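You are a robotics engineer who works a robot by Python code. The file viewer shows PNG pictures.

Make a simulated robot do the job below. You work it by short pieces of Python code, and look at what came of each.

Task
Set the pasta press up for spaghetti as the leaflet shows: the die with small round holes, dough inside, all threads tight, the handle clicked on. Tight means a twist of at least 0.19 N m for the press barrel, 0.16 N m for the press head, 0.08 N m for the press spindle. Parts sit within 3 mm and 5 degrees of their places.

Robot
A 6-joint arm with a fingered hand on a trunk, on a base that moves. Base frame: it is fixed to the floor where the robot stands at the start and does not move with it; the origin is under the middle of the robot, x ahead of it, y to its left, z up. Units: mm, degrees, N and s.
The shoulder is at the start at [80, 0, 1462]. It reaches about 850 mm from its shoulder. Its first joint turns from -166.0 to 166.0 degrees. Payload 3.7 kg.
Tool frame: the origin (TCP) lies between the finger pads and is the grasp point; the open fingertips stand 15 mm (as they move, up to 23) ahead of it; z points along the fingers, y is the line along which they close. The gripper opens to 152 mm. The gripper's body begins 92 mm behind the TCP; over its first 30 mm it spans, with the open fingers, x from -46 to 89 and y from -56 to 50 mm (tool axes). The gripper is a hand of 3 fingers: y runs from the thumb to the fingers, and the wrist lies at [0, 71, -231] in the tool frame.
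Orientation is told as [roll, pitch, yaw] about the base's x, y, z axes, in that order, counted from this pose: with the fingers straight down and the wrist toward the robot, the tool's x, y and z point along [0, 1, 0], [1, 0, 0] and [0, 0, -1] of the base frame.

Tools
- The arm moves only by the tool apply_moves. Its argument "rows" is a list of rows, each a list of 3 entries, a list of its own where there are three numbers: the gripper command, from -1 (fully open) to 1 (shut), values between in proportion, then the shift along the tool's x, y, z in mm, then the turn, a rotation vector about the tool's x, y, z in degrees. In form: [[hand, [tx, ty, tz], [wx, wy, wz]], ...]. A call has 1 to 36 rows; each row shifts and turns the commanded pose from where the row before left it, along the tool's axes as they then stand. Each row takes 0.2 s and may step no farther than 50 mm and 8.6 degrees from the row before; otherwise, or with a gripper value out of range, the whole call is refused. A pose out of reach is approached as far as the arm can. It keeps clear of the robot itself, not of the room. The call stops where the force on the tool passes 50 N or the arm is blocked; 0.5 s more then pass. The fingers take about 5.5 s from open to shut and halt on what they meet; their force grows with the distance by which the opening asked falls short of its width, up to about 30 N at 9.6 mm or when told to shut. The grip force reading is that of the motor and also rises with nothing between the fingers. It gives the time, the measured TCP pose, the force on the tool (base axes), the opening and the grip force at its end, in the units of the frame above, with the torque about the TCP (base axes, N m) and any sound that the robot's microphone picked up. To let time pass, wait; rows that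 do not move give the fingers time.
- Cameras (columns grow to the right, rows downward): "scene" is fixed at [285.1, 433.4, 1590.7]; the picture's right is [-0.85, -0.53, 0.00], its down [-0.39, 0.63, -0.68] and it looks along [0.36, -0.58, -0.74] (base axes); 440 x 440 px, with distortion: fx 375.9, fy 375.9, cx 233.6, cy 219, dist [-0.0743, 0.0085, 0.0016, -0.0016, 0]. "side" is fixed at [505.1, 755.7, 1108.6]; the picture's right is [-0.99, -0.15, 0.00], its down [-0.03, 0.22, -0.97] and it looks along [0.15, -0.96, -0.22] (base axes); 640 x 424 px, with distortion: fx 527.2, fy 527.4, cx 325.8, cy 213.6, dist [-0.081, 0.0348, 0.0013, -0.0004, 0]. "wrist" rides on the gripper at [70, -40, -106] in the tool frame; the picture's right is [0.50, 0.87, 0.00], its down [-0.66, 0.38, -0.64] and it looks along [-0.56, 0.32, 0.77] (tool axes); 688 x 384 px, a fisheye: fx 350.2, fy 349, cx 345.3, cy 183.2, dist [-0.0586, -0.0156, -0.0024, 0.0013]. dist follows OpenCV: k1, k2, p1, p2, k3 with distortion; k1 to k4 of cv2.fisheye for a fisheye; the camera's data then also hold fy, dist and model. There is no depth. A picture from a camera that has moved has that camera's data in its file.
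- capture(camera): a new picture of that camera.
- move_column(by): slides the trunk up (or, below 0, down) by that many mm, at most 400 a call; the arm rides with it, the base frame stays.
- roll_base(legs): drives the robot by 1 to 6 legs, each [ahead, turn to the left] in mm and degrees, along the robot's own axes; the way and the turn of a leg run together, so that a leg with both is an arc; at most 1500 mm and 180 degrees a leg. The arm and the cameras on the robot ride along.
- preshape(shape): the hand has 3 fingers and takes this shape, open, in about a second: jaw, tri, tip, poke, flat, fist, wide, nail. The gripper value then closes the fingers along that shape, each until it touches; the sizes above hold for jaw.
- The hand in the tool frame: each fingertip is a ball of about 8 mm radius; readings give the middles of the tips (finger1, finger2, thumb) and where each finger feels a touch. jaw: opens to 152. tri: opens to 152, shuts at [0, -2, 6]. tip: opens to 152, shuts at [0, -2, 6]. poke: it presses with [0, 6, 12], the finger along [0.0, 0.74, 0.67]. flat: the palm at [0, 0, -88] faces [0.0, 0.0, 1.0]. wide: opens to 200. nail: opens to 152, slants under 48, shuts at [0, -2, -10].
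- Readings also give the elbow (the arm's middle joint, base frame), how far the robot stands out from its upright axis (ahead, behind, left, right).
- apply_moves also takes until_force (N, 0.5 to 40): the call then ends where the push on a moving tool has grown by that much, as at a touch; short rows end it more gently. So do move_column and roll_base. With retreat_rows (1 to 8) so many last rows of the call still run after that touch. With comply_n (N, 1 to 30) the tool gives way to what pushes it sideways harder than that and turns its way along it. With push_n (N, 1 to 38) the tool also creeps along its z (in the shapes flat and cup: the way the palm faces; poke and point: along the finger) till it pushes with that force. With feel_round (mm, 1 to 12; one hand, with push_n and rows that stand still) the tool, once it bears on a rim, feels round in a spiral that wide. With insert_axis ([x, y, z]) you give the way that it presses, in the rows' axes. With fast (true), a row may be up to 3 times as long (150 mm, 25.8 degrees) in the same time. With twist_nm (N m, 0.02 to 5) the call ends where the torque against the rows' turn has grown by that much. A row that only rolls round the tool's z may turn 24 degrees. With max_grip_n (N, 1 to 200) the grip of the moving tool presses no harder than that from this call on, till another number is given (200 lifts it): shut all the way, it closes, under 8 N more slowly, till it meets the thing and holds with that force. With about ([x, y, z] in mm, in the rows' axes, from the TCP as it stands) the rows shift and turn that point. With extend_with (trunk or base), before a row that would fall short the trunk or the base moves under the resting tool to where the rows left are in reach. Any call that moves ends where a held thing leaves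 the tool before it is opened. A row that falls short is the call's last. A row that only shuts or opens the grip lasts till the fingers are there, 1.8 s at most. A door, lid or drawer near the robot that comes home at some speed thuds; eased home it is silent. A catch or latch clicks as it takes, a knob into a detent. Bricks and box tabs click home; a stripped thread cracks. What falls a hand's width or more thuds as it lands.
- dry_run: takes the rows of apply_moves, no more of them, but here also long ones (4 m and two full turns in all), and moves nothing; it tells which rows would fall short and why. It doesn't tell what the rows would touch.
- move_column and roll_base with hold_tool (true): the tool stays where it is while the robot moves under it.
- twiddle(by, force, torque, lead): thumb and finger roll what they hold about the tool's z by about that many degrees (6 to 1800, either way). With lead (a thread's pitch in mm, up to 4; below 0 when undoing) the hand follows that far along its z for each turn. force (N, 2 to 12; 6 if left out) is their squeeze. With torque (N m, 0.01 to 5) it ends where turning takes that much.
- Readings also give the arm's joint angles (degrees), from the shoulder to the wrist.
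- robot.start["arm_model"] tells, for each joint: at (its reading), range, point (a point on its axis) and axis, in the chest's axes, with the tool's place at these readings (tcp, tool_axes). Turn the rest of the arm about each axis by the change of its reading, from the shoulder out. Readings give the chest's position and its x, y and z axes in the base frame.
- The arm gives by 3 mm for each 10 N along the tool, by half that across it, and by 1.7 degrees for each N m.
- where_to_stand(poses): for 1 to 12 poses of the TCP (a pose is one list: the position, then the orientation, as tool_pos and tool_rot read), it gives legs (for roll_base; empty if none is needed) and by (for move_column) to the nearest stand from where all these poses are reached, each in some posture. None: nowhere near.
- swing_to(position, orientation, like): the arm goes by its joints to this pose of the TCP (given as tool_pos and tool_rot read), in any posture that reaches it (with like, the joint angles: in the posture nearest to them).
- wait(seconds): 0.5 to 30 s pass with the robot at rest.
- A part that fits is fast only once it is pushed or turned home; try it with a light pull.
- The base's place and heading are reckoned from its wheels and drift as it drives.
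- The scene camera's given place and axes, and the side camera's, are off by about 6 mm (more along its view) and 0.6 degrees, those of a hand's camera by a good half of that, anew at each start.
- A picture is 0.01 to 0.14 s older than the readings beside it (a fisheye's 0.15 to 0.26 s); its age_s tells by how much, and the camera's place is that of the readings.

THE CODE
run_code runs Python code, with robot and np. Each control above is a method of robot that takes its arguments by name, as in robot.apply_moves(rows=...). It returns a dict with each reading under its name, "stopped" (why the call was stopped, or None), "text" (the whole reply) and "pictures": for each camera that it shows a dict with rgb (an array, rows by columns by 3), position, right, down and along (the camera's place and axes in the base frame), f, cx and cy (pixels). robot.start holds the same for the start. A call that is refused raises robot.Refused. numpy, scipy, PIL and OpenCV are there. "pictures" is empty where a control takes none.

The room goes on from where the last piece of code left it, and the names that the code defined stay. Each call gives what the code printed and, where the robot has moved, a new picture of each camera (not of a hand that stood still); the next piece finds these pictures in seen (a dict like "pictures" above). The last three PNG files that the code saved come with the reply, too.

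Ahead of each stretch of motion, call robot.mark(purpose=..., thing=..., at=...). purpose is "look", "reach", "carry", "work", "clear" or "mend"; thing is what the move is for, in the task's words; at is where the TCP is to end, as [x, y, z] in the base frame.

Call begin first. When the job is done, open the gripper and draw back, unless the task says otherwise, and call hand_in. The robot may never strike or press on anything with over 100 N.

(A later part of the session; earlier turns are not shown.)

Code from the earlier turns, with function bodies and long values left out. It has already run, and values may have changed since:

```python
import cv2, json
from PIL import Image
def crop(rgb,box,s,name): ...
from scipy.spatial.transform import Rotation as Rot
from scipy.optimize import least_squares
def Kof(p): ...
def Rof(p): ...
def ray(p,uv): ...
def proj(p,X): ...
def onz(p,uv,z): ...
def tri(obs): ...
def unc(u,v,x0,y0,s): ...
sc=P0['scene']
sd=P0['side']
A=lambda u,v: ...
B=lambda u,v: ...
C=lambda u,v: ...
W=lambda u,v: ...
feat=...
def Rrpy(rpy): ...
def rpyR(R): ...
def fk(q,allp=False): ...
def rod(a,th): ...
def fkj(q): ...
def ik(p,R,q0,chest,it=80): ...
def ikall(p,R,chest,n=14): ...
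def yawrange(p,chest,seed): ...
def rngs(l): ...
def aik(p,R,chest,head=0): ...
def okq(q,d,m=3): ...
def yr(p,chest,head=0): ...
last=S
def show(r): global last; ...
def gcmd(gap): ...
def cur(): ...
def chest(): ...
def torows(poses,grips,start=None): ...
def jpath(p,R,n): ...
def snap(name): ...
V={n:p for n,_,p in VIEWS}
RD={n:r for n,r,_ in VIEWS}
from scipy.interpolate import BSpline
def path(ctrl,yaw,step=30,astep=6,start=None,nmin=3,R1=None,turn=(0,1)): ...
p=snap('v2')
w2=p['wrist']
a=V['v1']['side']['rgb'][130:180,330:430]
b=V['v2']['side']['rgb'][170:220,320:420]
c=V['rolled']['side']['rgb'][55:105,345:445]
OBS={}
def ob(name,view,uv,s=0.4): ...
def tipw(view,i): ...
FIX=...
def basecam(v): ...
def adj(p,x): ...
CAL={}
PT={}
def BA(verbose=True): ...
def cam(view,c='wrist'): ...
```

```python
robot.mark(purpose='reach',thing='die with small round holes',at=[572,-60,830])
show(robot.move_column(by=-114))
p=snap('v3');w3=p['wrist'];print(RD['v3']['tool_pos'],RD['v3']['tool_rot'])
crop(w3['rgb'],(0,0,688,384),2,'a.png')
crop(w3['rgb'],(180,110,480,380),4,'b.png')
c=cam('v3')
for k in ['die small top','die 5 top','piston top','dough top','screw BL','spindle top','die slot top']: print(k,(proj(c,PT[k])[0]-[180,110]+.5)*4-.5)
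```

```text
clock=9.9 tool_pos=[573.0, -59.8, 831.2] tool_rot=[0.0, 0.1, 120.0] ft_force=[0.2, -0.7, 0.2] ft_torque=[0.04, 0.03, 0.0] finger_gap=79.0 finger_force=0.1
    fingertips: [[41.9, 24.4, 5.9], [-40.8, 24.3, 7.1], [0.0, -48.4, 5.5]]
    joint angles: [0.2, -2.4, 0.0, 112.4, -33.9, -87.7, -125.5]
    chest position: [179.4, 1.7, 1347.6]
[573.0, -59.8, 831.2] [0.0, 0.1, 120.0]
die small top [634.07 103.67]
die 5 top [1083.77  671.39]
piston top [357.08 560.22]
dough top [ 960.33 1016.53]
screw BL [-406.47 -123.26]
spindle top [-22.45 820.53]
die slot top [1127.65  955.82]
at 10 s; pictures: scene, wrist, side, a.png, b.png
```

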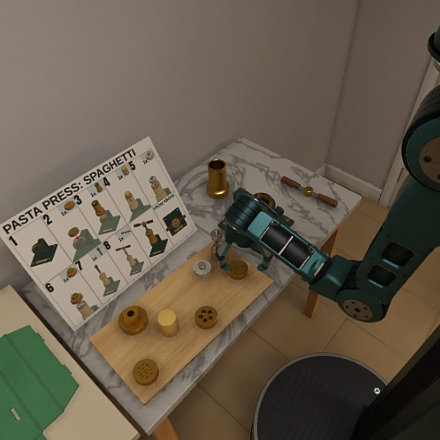

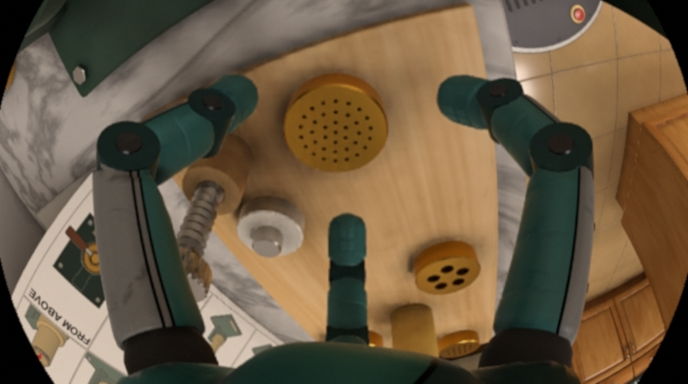

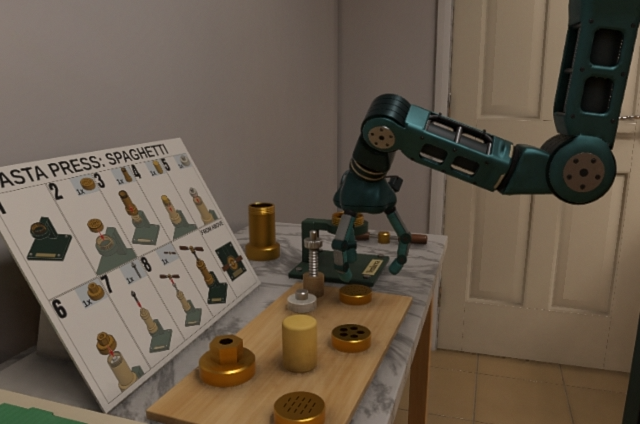

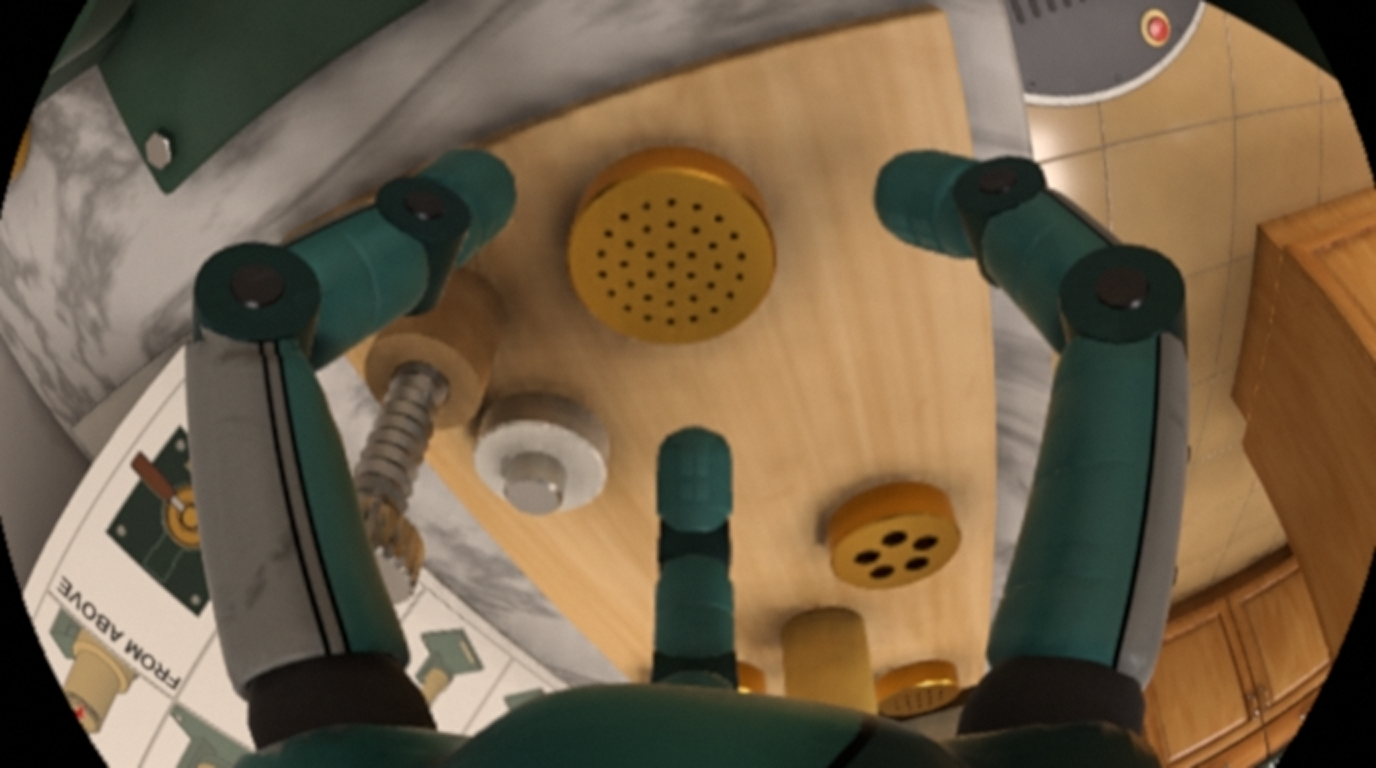

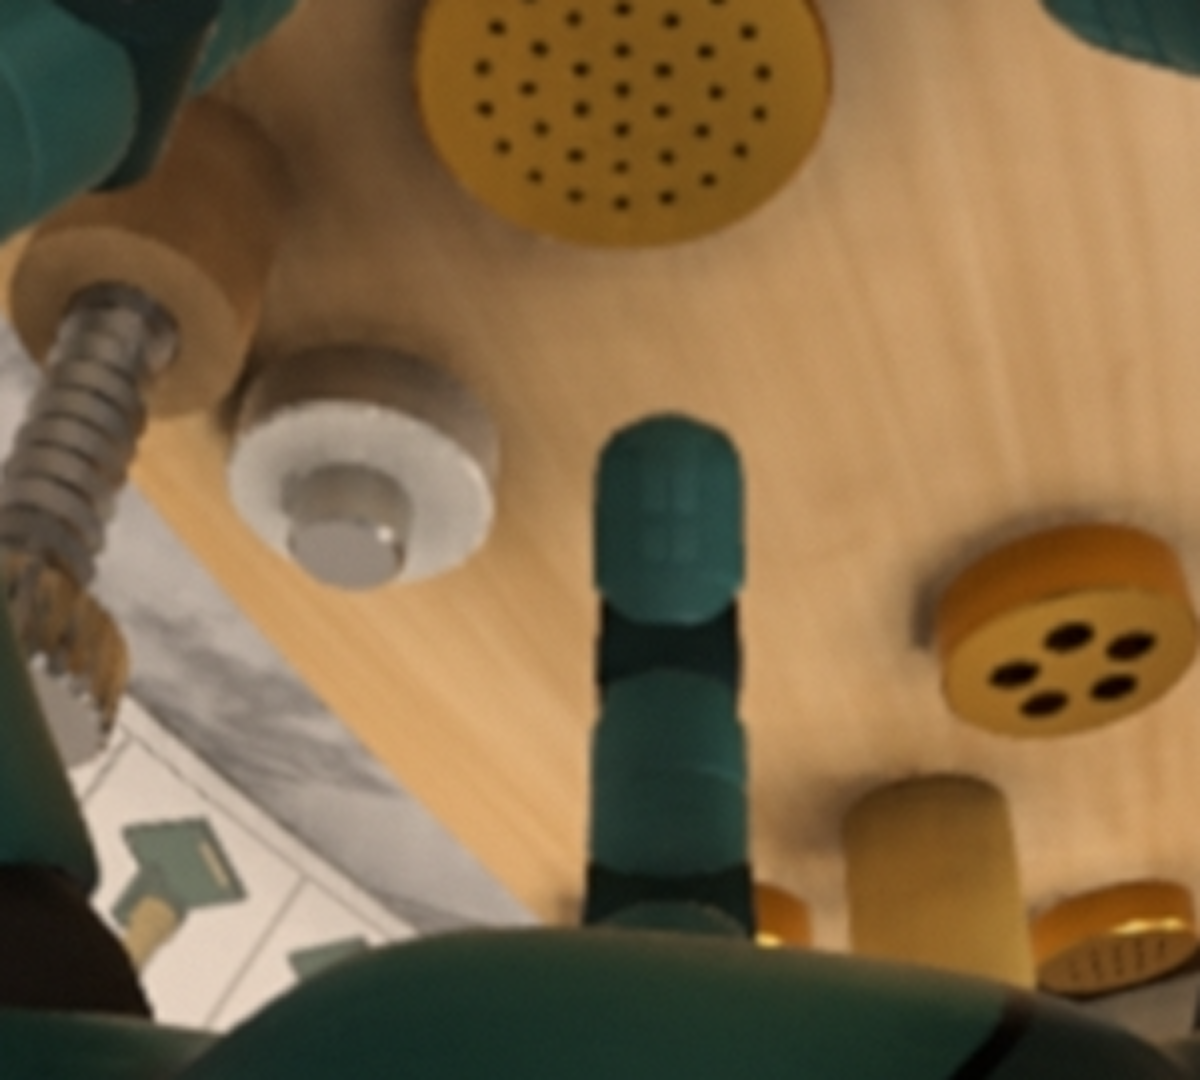

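```python
for k,uv in {'die small top':(622,89),'die 5 top':(1074.5,669.5),'piston top':(346,555),'die slot top':(1127,962)}.items(): ob(k,'v3',unc(*uv,180,110,4),.4 if 'slot' not in k else .8)
ob('screw BL','v3',unc(156,151,0,0,2),.6);ob('board corner','v3',unc(944,9,0,0,2),.8)
OBS['spindle top']=[o for o in OBS['spindle top'] if o[0]!='v1']
BA()
def circ(c,r,z,n=72):
    t=np.linspace(0,2*np.pi,n);return np.c_[c[0]+r*np.cos(t),c[1]+r*np.sin(t),np.full(n,z)]
def overlay(p,box,s,curves,name,gain=1.0):
    x0,y0,x1,y1=box
    im=cv2.resize(np.ascontiguousarray(p['rgb'][y0:y1,x0:x1]),None,fx=s,fy=s,interpolation=cv2.INTER_CUBIC)
    im=np.clip(im*float(gain),0,255).astype(np.uint8)
    cols=[(255,0,0),(0,255,255),(255,0,255),(0,255,0),(80,80,255),(255,255,255)]
    for i,X in enumerate(curves):
        for u,v in (proj(p,X)-[x0,y0]+.5)*s-.5:
            cv2.circle(im,(int(round(u)),int(round(v))),1,cols[i%6],-1)
    if name: Image.fromarray(im).save(name)
    return im
def fitc(p,uvs,z):
    X=np.array([onz(p,uv,z) for uv in uvs])[:,:2]
    s=np.linalg.lstsq(np.c_[2*X,np.ones(len(X))],(X**2).sum(1),rcond=None)[0]
    r=np.sqrt(s[2]+s[0]**2+s[1]**2);return s[:2],round(r,2),(np.linalg.norm(X-s[:2],axis=1)-r)
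d=PT['die small top'];rg=PT['ring top']
print(fitc(cam('v3'),[unc(*u,0,0,2) for u in [(568,255),(776,255),(672,343),(672,166)]],d[2]))
print(fitc(cam('v1'),[unc(*u,225,0,5) for u in [(391,760),(808,760),(600,926),(600,590),(450,875),(750,875)]],rg[2]))
overlay(cam('v3'),(260,50,420,190),7,[circ(d,26,d[2]),circ(d,26,d[2]-16)],'a.png')
overlay(cam('v1'),(280,80,410,200),8,[circ(rg,29,rg[2]),circ(rg,26.7,rg[2]),circ(rg,20,rg[2]-8),circ(rg,29,rg[2]-16)],'b.png',1.5);
```

```text
{'scene': array([-0.33, -0.68, 12.24,  0.09, -0.54, -0.37]), 'side': array([-1.29,  1.99, 10.75, -0.34, -0.07, -0.07]), 'wrist': array([ 1.42,  2.28, -1.37, -0.23, -0.35,  0.12])} [0.78 0.85 0.87 0.17 0.18 0.16]
{'start': array([ 4.66, -2.89, -1.06,  0.06,  0.14, -0.07]), 'v1': array([-0.39,  0.34, -0.11, -0.19, -0.15,  0.08]), 'v2': array([-0.  , -0.75, -0.06,  0.07,  0.03,  0.01]), 'v3': array([ 0.35,  0.28,  0.17,  0.02,  0.03, -0.07])}
barrel top [ 803.05 -284.69  873.27] [1.45 1.46 1.27] [('scene', 0.1), ('side', 0.1), ('start', 0.4), ('v1', 0.5)]
ring top [ 616.85 -222.78  873.66] [0.8  0.97 0.93] [('scene', 0.2), ('side', 0.1), ('v1', 0.1)]
spindle top [653.9 -62.6 881.9] [0.76 0.85 0.89] [('scene', 0.9), ('side', 0.3), ('v2', 0.1)]
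piston top [662.53  -5.69 800.85] [0.87 1.01 1.01] [('scene', 0.2), ('side', 0.3), ('v1', 1.4), ('v2', 0.1), ('v3', 0.3)]
die small top [583.23 -51.14 790.17] [0.66 0.83 1.02] [('scene', 0.3), ('side', 0.4), ('v1', 0.2), ('v2', 0.2), ('v3', 0.3)]
die 5 top [574.28 103.75 790.44] [0.82 1.33 1.02] [('scene', 0.3), ('side', 0.7), ('v2', 0.5), ('v3', 0.3)]
die slot top [608.19 277.63 790.18] [1.16 1.93 1.04] [('scene', 0.3), ('side', 0.2), ('v2', 0.8), ('v3', 1.3)]
dough top [629.62 170.4  832.54] [0.96 1.54 0.95] [('scene', 0.2), ('side', 0.2), ('v2', 0.1)]
head top [712.87 200.98 815.28] [1.43 2.1  1.39] [('scene', 0.3), ('side', 0.2)]
handle hub top [ 555.75 -426.72  783.67] [1.27 1.98 1.69] [('scene', 0.3), ('side', 0.2), ('start', 0.2)]
screw FL [ 573.82 -152.9   778.31] [0.77 0.94 1.1 ] [('scene', 0.5), ('side', 0.1), ('v1', 0.3)]
screw BL [ 702.85 -173.41  778.21] [1.13 1.17 1.12] [('scene', 0.2), ('side', 0.3), ('v2', 0.2), ('v3', 0.7)]
screw FR [ 555.26 -278.04  778.27] [0.86 1.   1.12] [('scene', 0.5), ('side', 0.2), ('v1', 0.1)]
board corner [491.84 -75.8  773.9 ] [0.86 0.94 1.36] [('scene', 0.3), ('side', 0.4), ('v3', 0.1)]
plate corner FL [ 560.36 -137.27  771.82] [1.53 4.14 2.65] [('scene', 0.6), ('side', 0.4)]
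plate corner BL [ 718.72 -160.78  771.17] [2.07 4.26 2.77] [('scene', 0.1), ('side', 0.1)]
plate corner FR [ 538.37 -290.65  772.55] [1.64 4.85 2.9 ] [('scene', 0.0), ('side', 0.0)]
leaf corner [ 759.49 -115.22  768.52] [1.46 1.18 1.63] [('scene', 0.6), ('side', 0.1), ('v1', 0.3), ('v2', 0.1)]
screw BR [ 685.48 -297.25  778.27] [1.26 1.19 1.12] [('v1', 0.1), ('start', 0.3)]
lFR [ 548.25 -258.58  775.54] [0.9  0.98 1.49] [('v1', 0.0), ('scene', 0.2)]
lBR [ 570.17 -261.95  775.54] [0.94 1.   1.49] [('v1', 0.1), ('scene', 0.5)]
lBL [ 583.67 -173.26  775.54] [0.9  1.01 1.49] [('v1', 0.1), ('scene', 0.6)]
lFL [ 561.55 -170.48  775.53] [0.84 1.   1.48] [('v1', 0.0), ('scene', 0.2)]
board BR [ 692.91 -114.72  773.89] [1.17 1.06 1.37] [('v1', 0.3), ('v2', 0.2)]
side [ 0.13 -0.6 ]
side [-0.04  0.1 ]
side [-0.81 -0.54]
side [0.81 0.33]
side [-0.32 -0.23]
side [0.09 0.1 ]
side [-0.14  0.18]
v2 [ 0.95 -3.  ]
v2 [-2.45 -0.15]
v2 [-0.56  1.81]
(array([582.75, -52.47]), np.float64(26.09), array([-0.04, -0.04,  0.04,  0.04]))
(array([ 614.63, -222.99]), np.float64(30.29), array([ 0.19,  0.18, -0.22, -0.21,  0.02,  0.04]))
at 10 s; pictures: a.png, b.png
```

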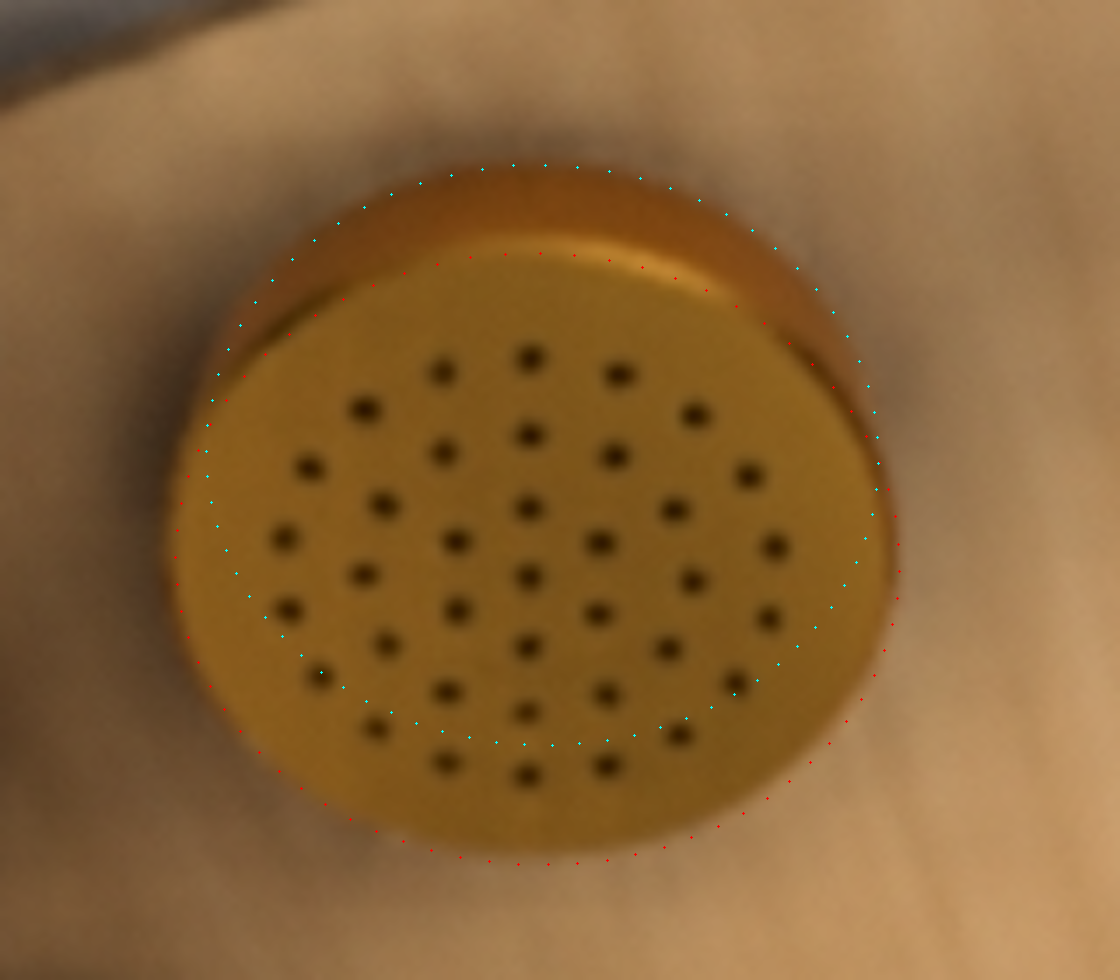

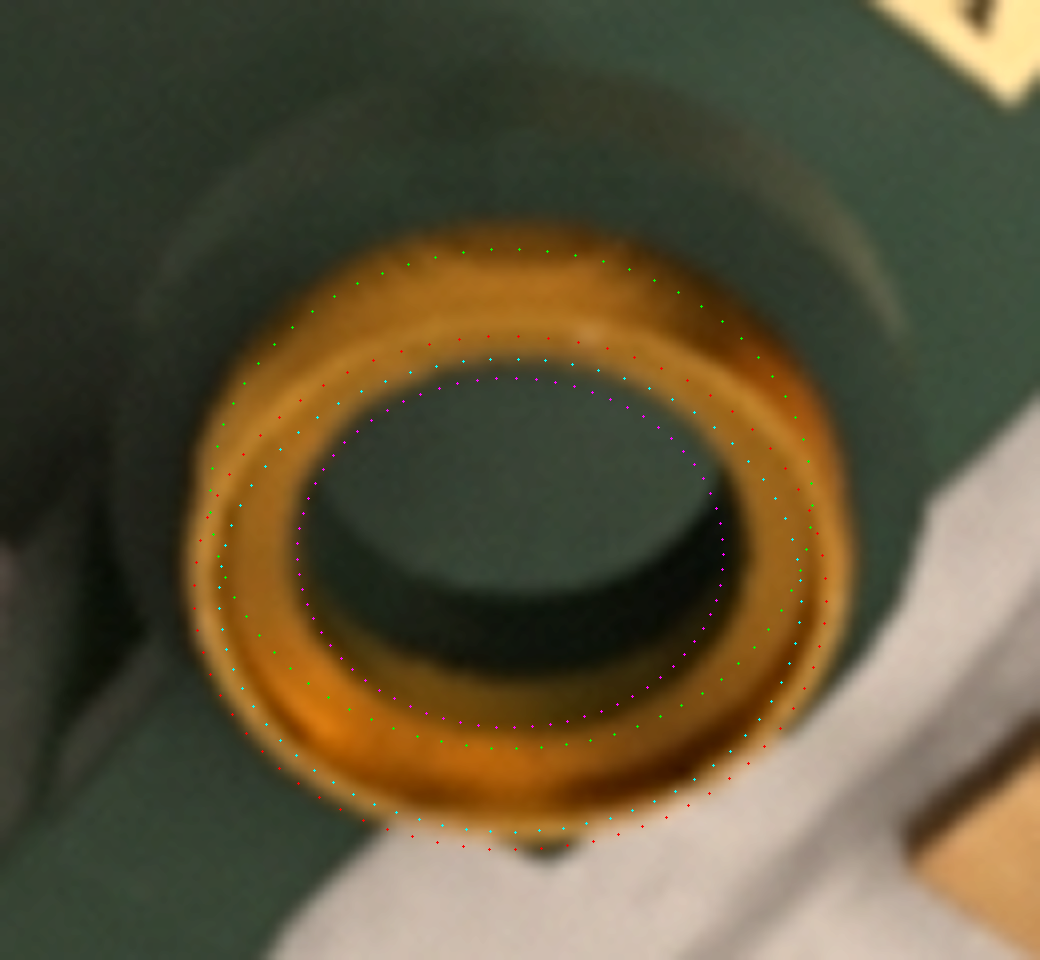

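```python
Z=[0,0,0]
robot.mark(purpose='reach',thing='die with small round holes',at=[583,-52,792])
rows=torows(path([[583,-52,815],[583,-52,792]],120,step=9),gcmd(64))+[[gcmd(64),Z,Z],[1,Z,Z]]
show(robot.apply_moves(rows=rows,max_grip_n=12))
p=snap('v4');print(RD['v4']['tool_pos'],RD['v4']['tool_rot'])
crop(p['wrist']['rgb'],(180,40,520,300),4,'a.png')
crop(p['side']['rgb'],(300,250,420,330),8,'b.png')
```

```text
clock=12.8 tool_pos=[580.9, -52.8, 791.3] tool_rot=[0.0, 0.1, 120.0] ft_force=[0.2, -0.2, -0.1] ft_torque=[0.02, -0.01, 0.0] finger_gap=47.8 finger_force=12.1
    mean force: [-0.16, -0.18, -0.19]
    fingertips: [[24.5, 14.9, 5.8], [-32.0, 17.3, 6.6], [-0.1, -30.2, 6.0]]
    touch: [[19.8, 13.2, 6.2], [-27.3, 16.2, 5.6], [-0.8, -25.5, 5.6]]
    joint angles: [-1.2, -1.8, 0.0, 103.0, -34.9, -81.1, -119.5]
    joints allow a turn about the tool's z of: [50.0, -40.0]
    chest position: [179.4, 1.7, 1347.6]
[580.9, -52.8, 791.3] [0.0, 0.1, 120.0]
at 13 s; pictures: scene, wrist, side, a.png, b.png
```

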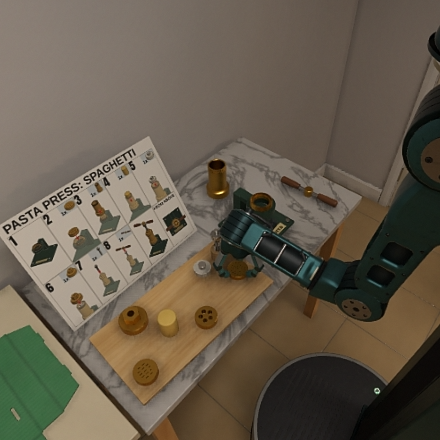

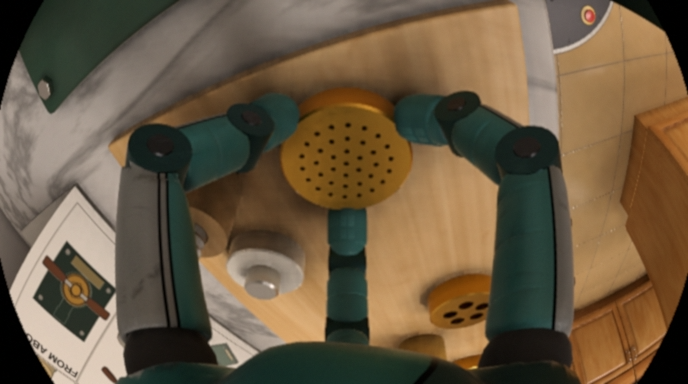

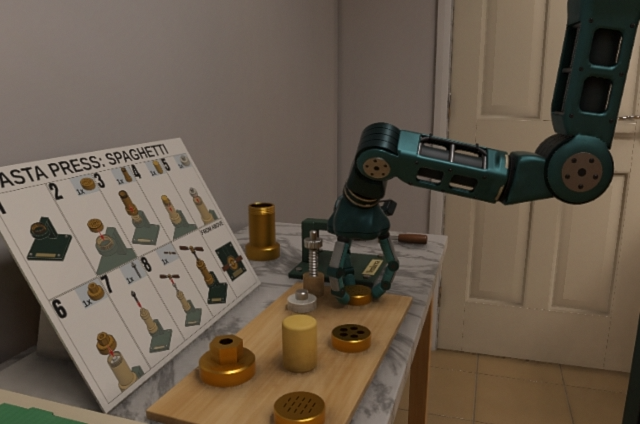

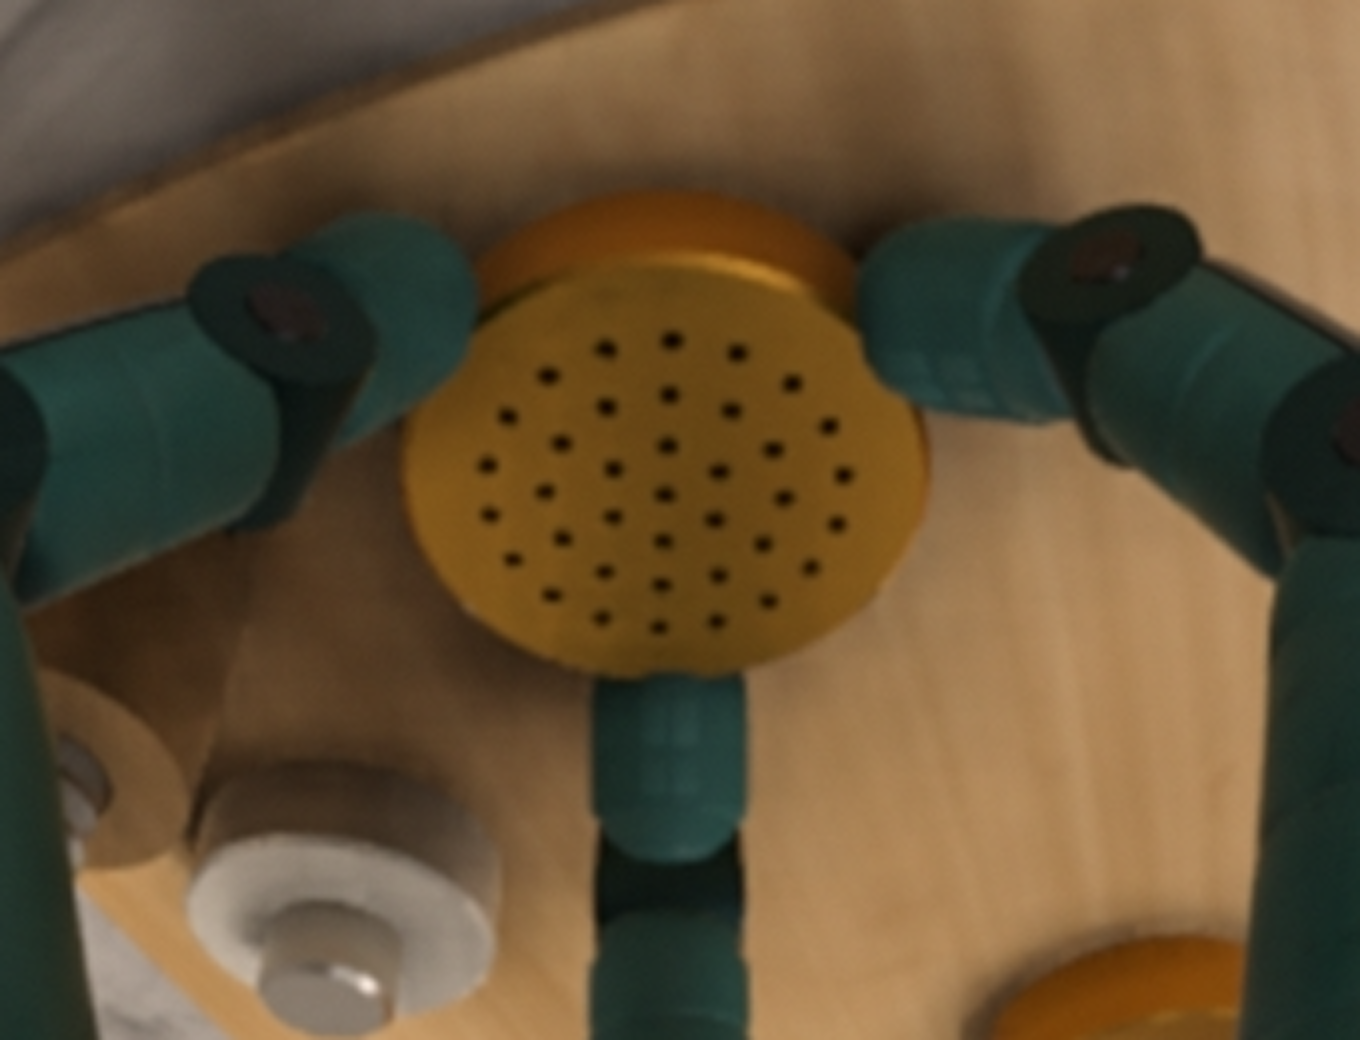

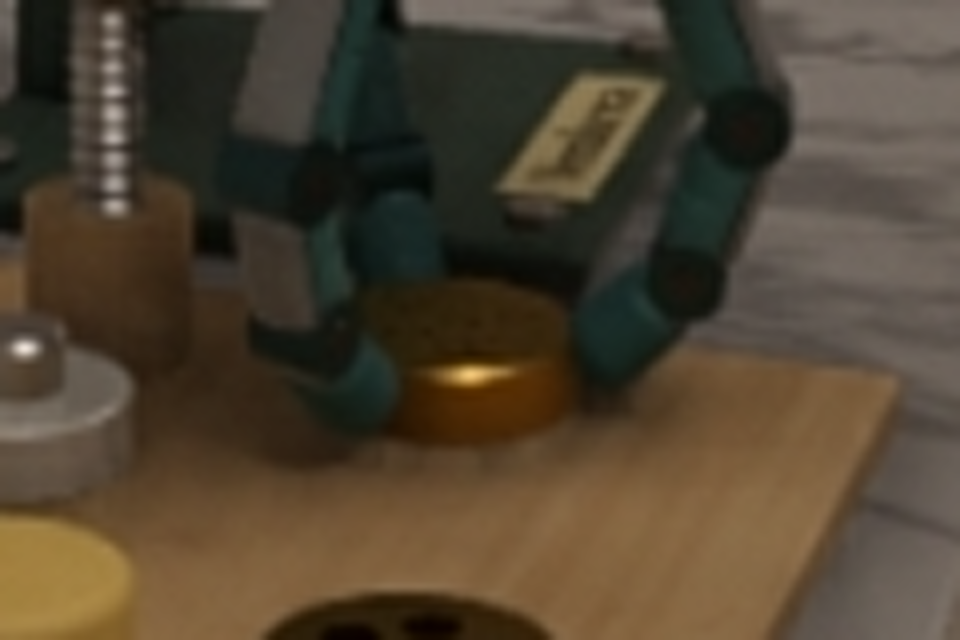

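```python
def tipc(r=None):
    X=np.array((r or last)['fingertips']);s=np.linalg.solve(np.c_[2*X[:,:2],np.ones(3)],(X[:,:2]**2).sum(1))
    return np.array([s[0],s[1],X[:,2].mean()]),np.sqrt(s[2]+s[0]**2+s[1]**2)
def totool(X,r=None):
    r=r or last;return Rrpy(r['tool_rot']).T@(np.array(X)-r['tool_pos'])
def toworld(x,r=None):
    r=r or last;return np.array(r['tool_pos'])+np.array(x)@Rrpy(r['tool_rot']).T
print(tipc(),toworld(tipc()[0]))
X=onz(cam('v4'),unc(665,494,180,40,4),790.2);print(X,totool(X))
off=Rrpy([0,0,120])@np.r_[tipc()[0][:2],0]
tg=np.array([616,-222.5,922])-off
robot.mark(purpose='carry',thing='die with small round holes',at=tg.tolist())
p0=cur()[0]
show(robot.apply_moves(rows=torows(path([p0+[0,0,60],[585,-80,935],tg+[0,30,12],tg],120,step=22),1)))
p=snap('v5');print(RD['v5']['tool_pos'],RD['v5']['tool_rot'],tipc(),toworld(tipc()[0]))
crop(p['wrist']['rgb'],(220,20,480,240),5,'a.png')
crop(p['side']['rgb'],(290,160,410,250),8,'b.png')
```

```text
(array([-4.37,  1.39,  6.13]), np.float64(31.87872667525677)) [584.   -49.42 785.16]
[582.16 -49.06 790.2 ] [-2.95  2.61  1.1 ]
clock=15.9 tool_pos=[616.0, -227.3, 920.4] tool_rot=[0.1, -0.5, 120.0] ft_force=[0.3, -0.5, -3.3] ft_torque=[-0.01, 0.02, -0.02] finger_gap=47.8 finger_force=11.5
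    fingertips: [[24.5, 14.9, 5.8], [-32.0, 17.3, 6.6], [-0.1, -30.2, 6.0]]
    touch: [[19.2, 13.4, 6.2], [-27.4, 15.2, 6.6], [-0.2, -25.1, 6.4]]
    joint angles: [27.7, 16.3, 0.0, 109.0, -20.0, -90.4, -154.1]
    joints allow a turn about the tool's z of: [50.0, -20.0]
    chest position: [179.7, 1.3, 1347.6]
[616.0, -227.3, 920.4] [0.1, -0.5, 120.0] (array([-4.37,  1.39,  6.13]), np.float64(31.87872667525677)) [ 619.06 -223.87  914.27]
at 16 s; pictures: scene, wrist, side, a.png, b.png
```

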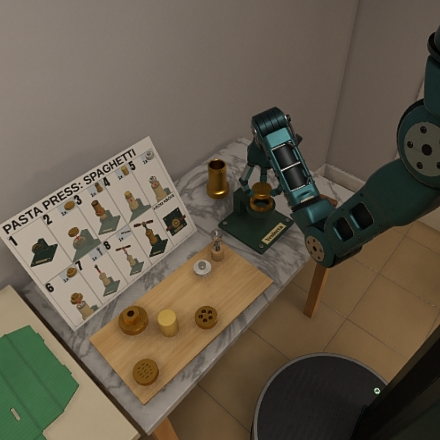

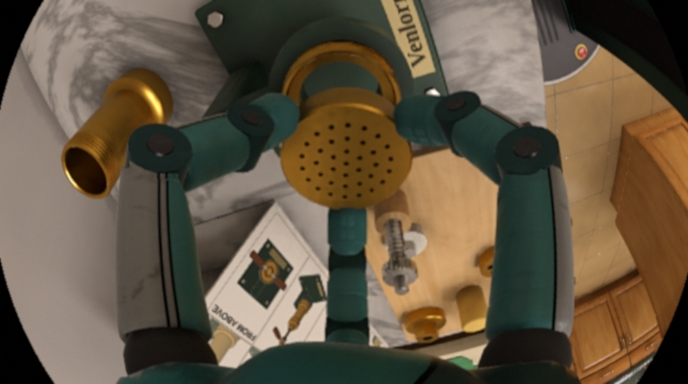

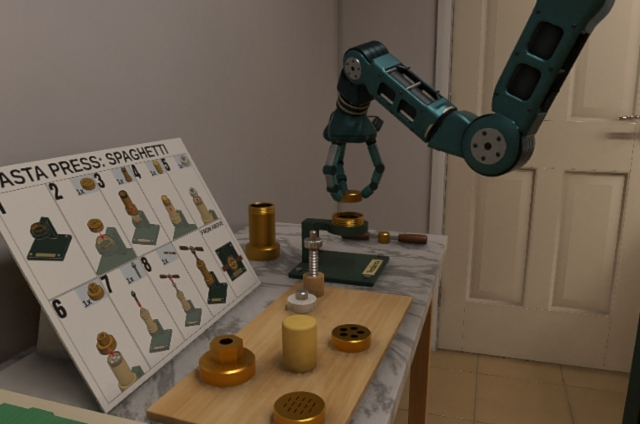

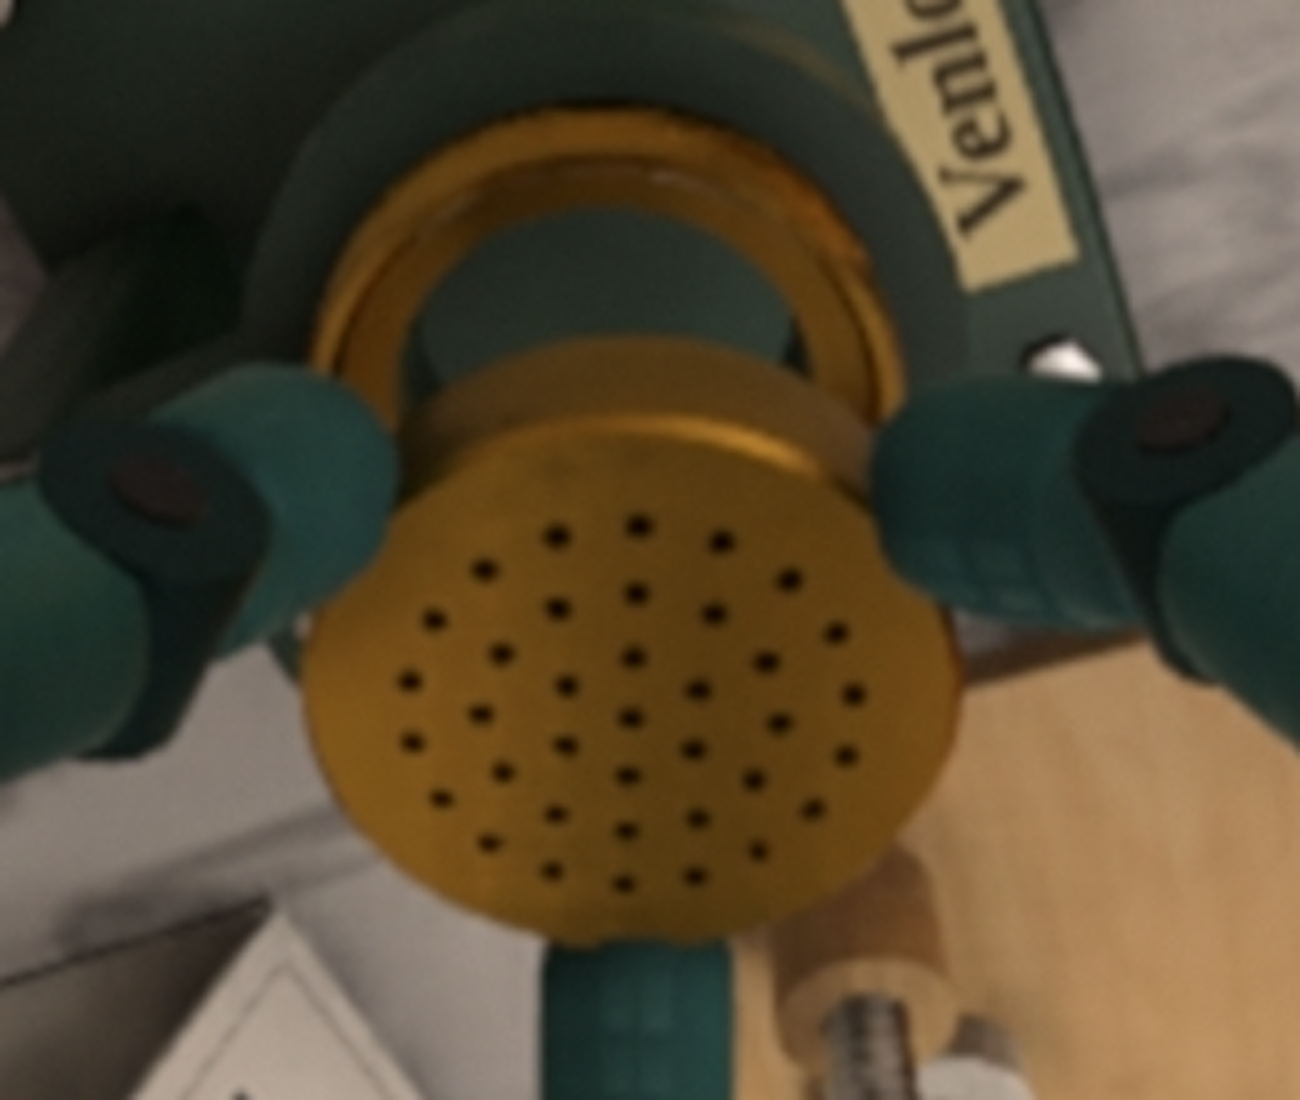

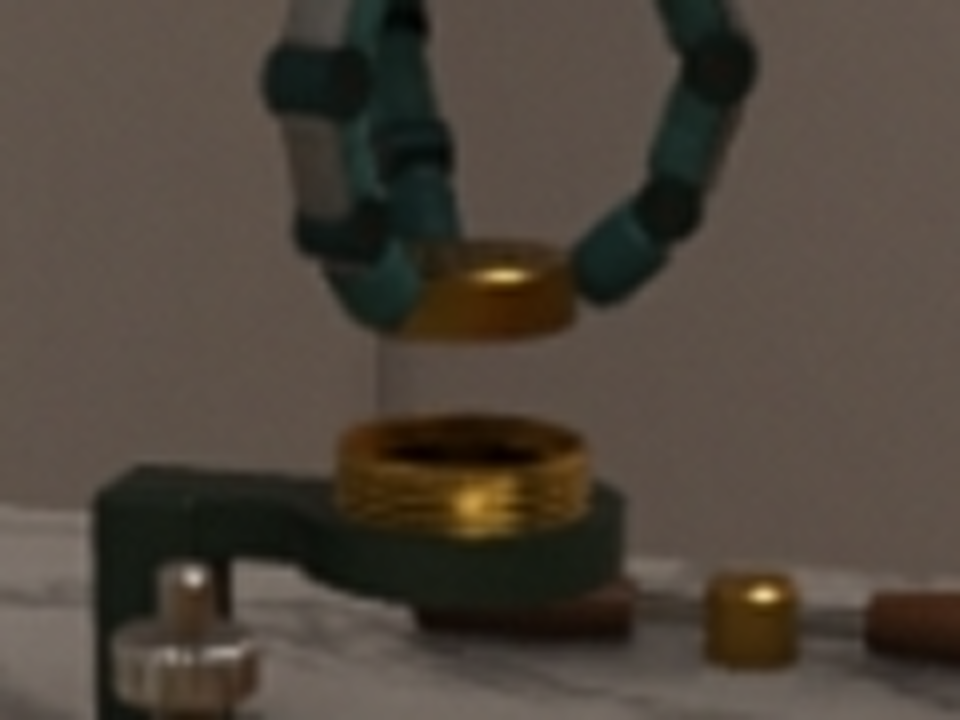

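```python
c=cam('v5');U=lambda *l:[unc(*u,220,20,5) for u in l]
zt=toworld([-4,2,1.1])[2]
print('die',onz(c,U((630,718))[0],zt))
print('rim in',fitc(c,U((336,372),(365,300),(420,228),(800,228),(850,300),(873,385)),873.6))
print('rim out',fitc(c,U((311,360),(906,390),(600,152),(450,187),(760,185)),873.6))
print('hole',fitc(c,U((400,380),(450,268),(600,206),(750,255),(812,370)),867.6))
for k in ['screw BR','lBL','lFL','leaf corner','barrel top','spindle top']: print(k,proj(c,PT[k])[0],(proj(c,PT[k])[0]-[220,20]+.5)*5-.5)
rg=[616.8,-223]
overlay(c,(260,20,420,140),8,[circ(rg,30,873.6),circ(rg,27,873.6),circ(rg,21,867.6),circ(rg,30,857.6)],'a.png',1.5);
crop(c['rgb'],(40,50,200,210),6,'b.png')
crop(c['rgb'],(340,170,520,350),6,'c.png')
```

```text
die [ 615.8  -224.17  919.31]
rim in (array([ 615.62, -228.68]), np.float64(26.71), array([ 0.36, -0.32, -0.14,  0.35, -0.12, -0.14]))
rim out (array([ 616.95, -226.5 ]), np.float64(30.29), array([ 0.01, -0.04, -0.23,  0.08,  0.18]))
hole (array([ 616.33, -227.5 ]), np.float64(21.23), array([ 0.01,  0.02, -0.08,  0.1 , -0.04]))
screw BR [215.95  24.3 ] [-18.24  23.51]
lBL [411.95  82.53] [961.75 314.67]
lFL [437.78  74.02] [1090.89  272.11]
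leaf corner [278.78 203.55] [295.92 919.74]
barrel top [ 87.37 176.67] [-661.14  785.33]
spindle top [405.57 292.18] [ 929.84 1362.89]
at 16 s; pictures: a.png, b.png, c.png
```

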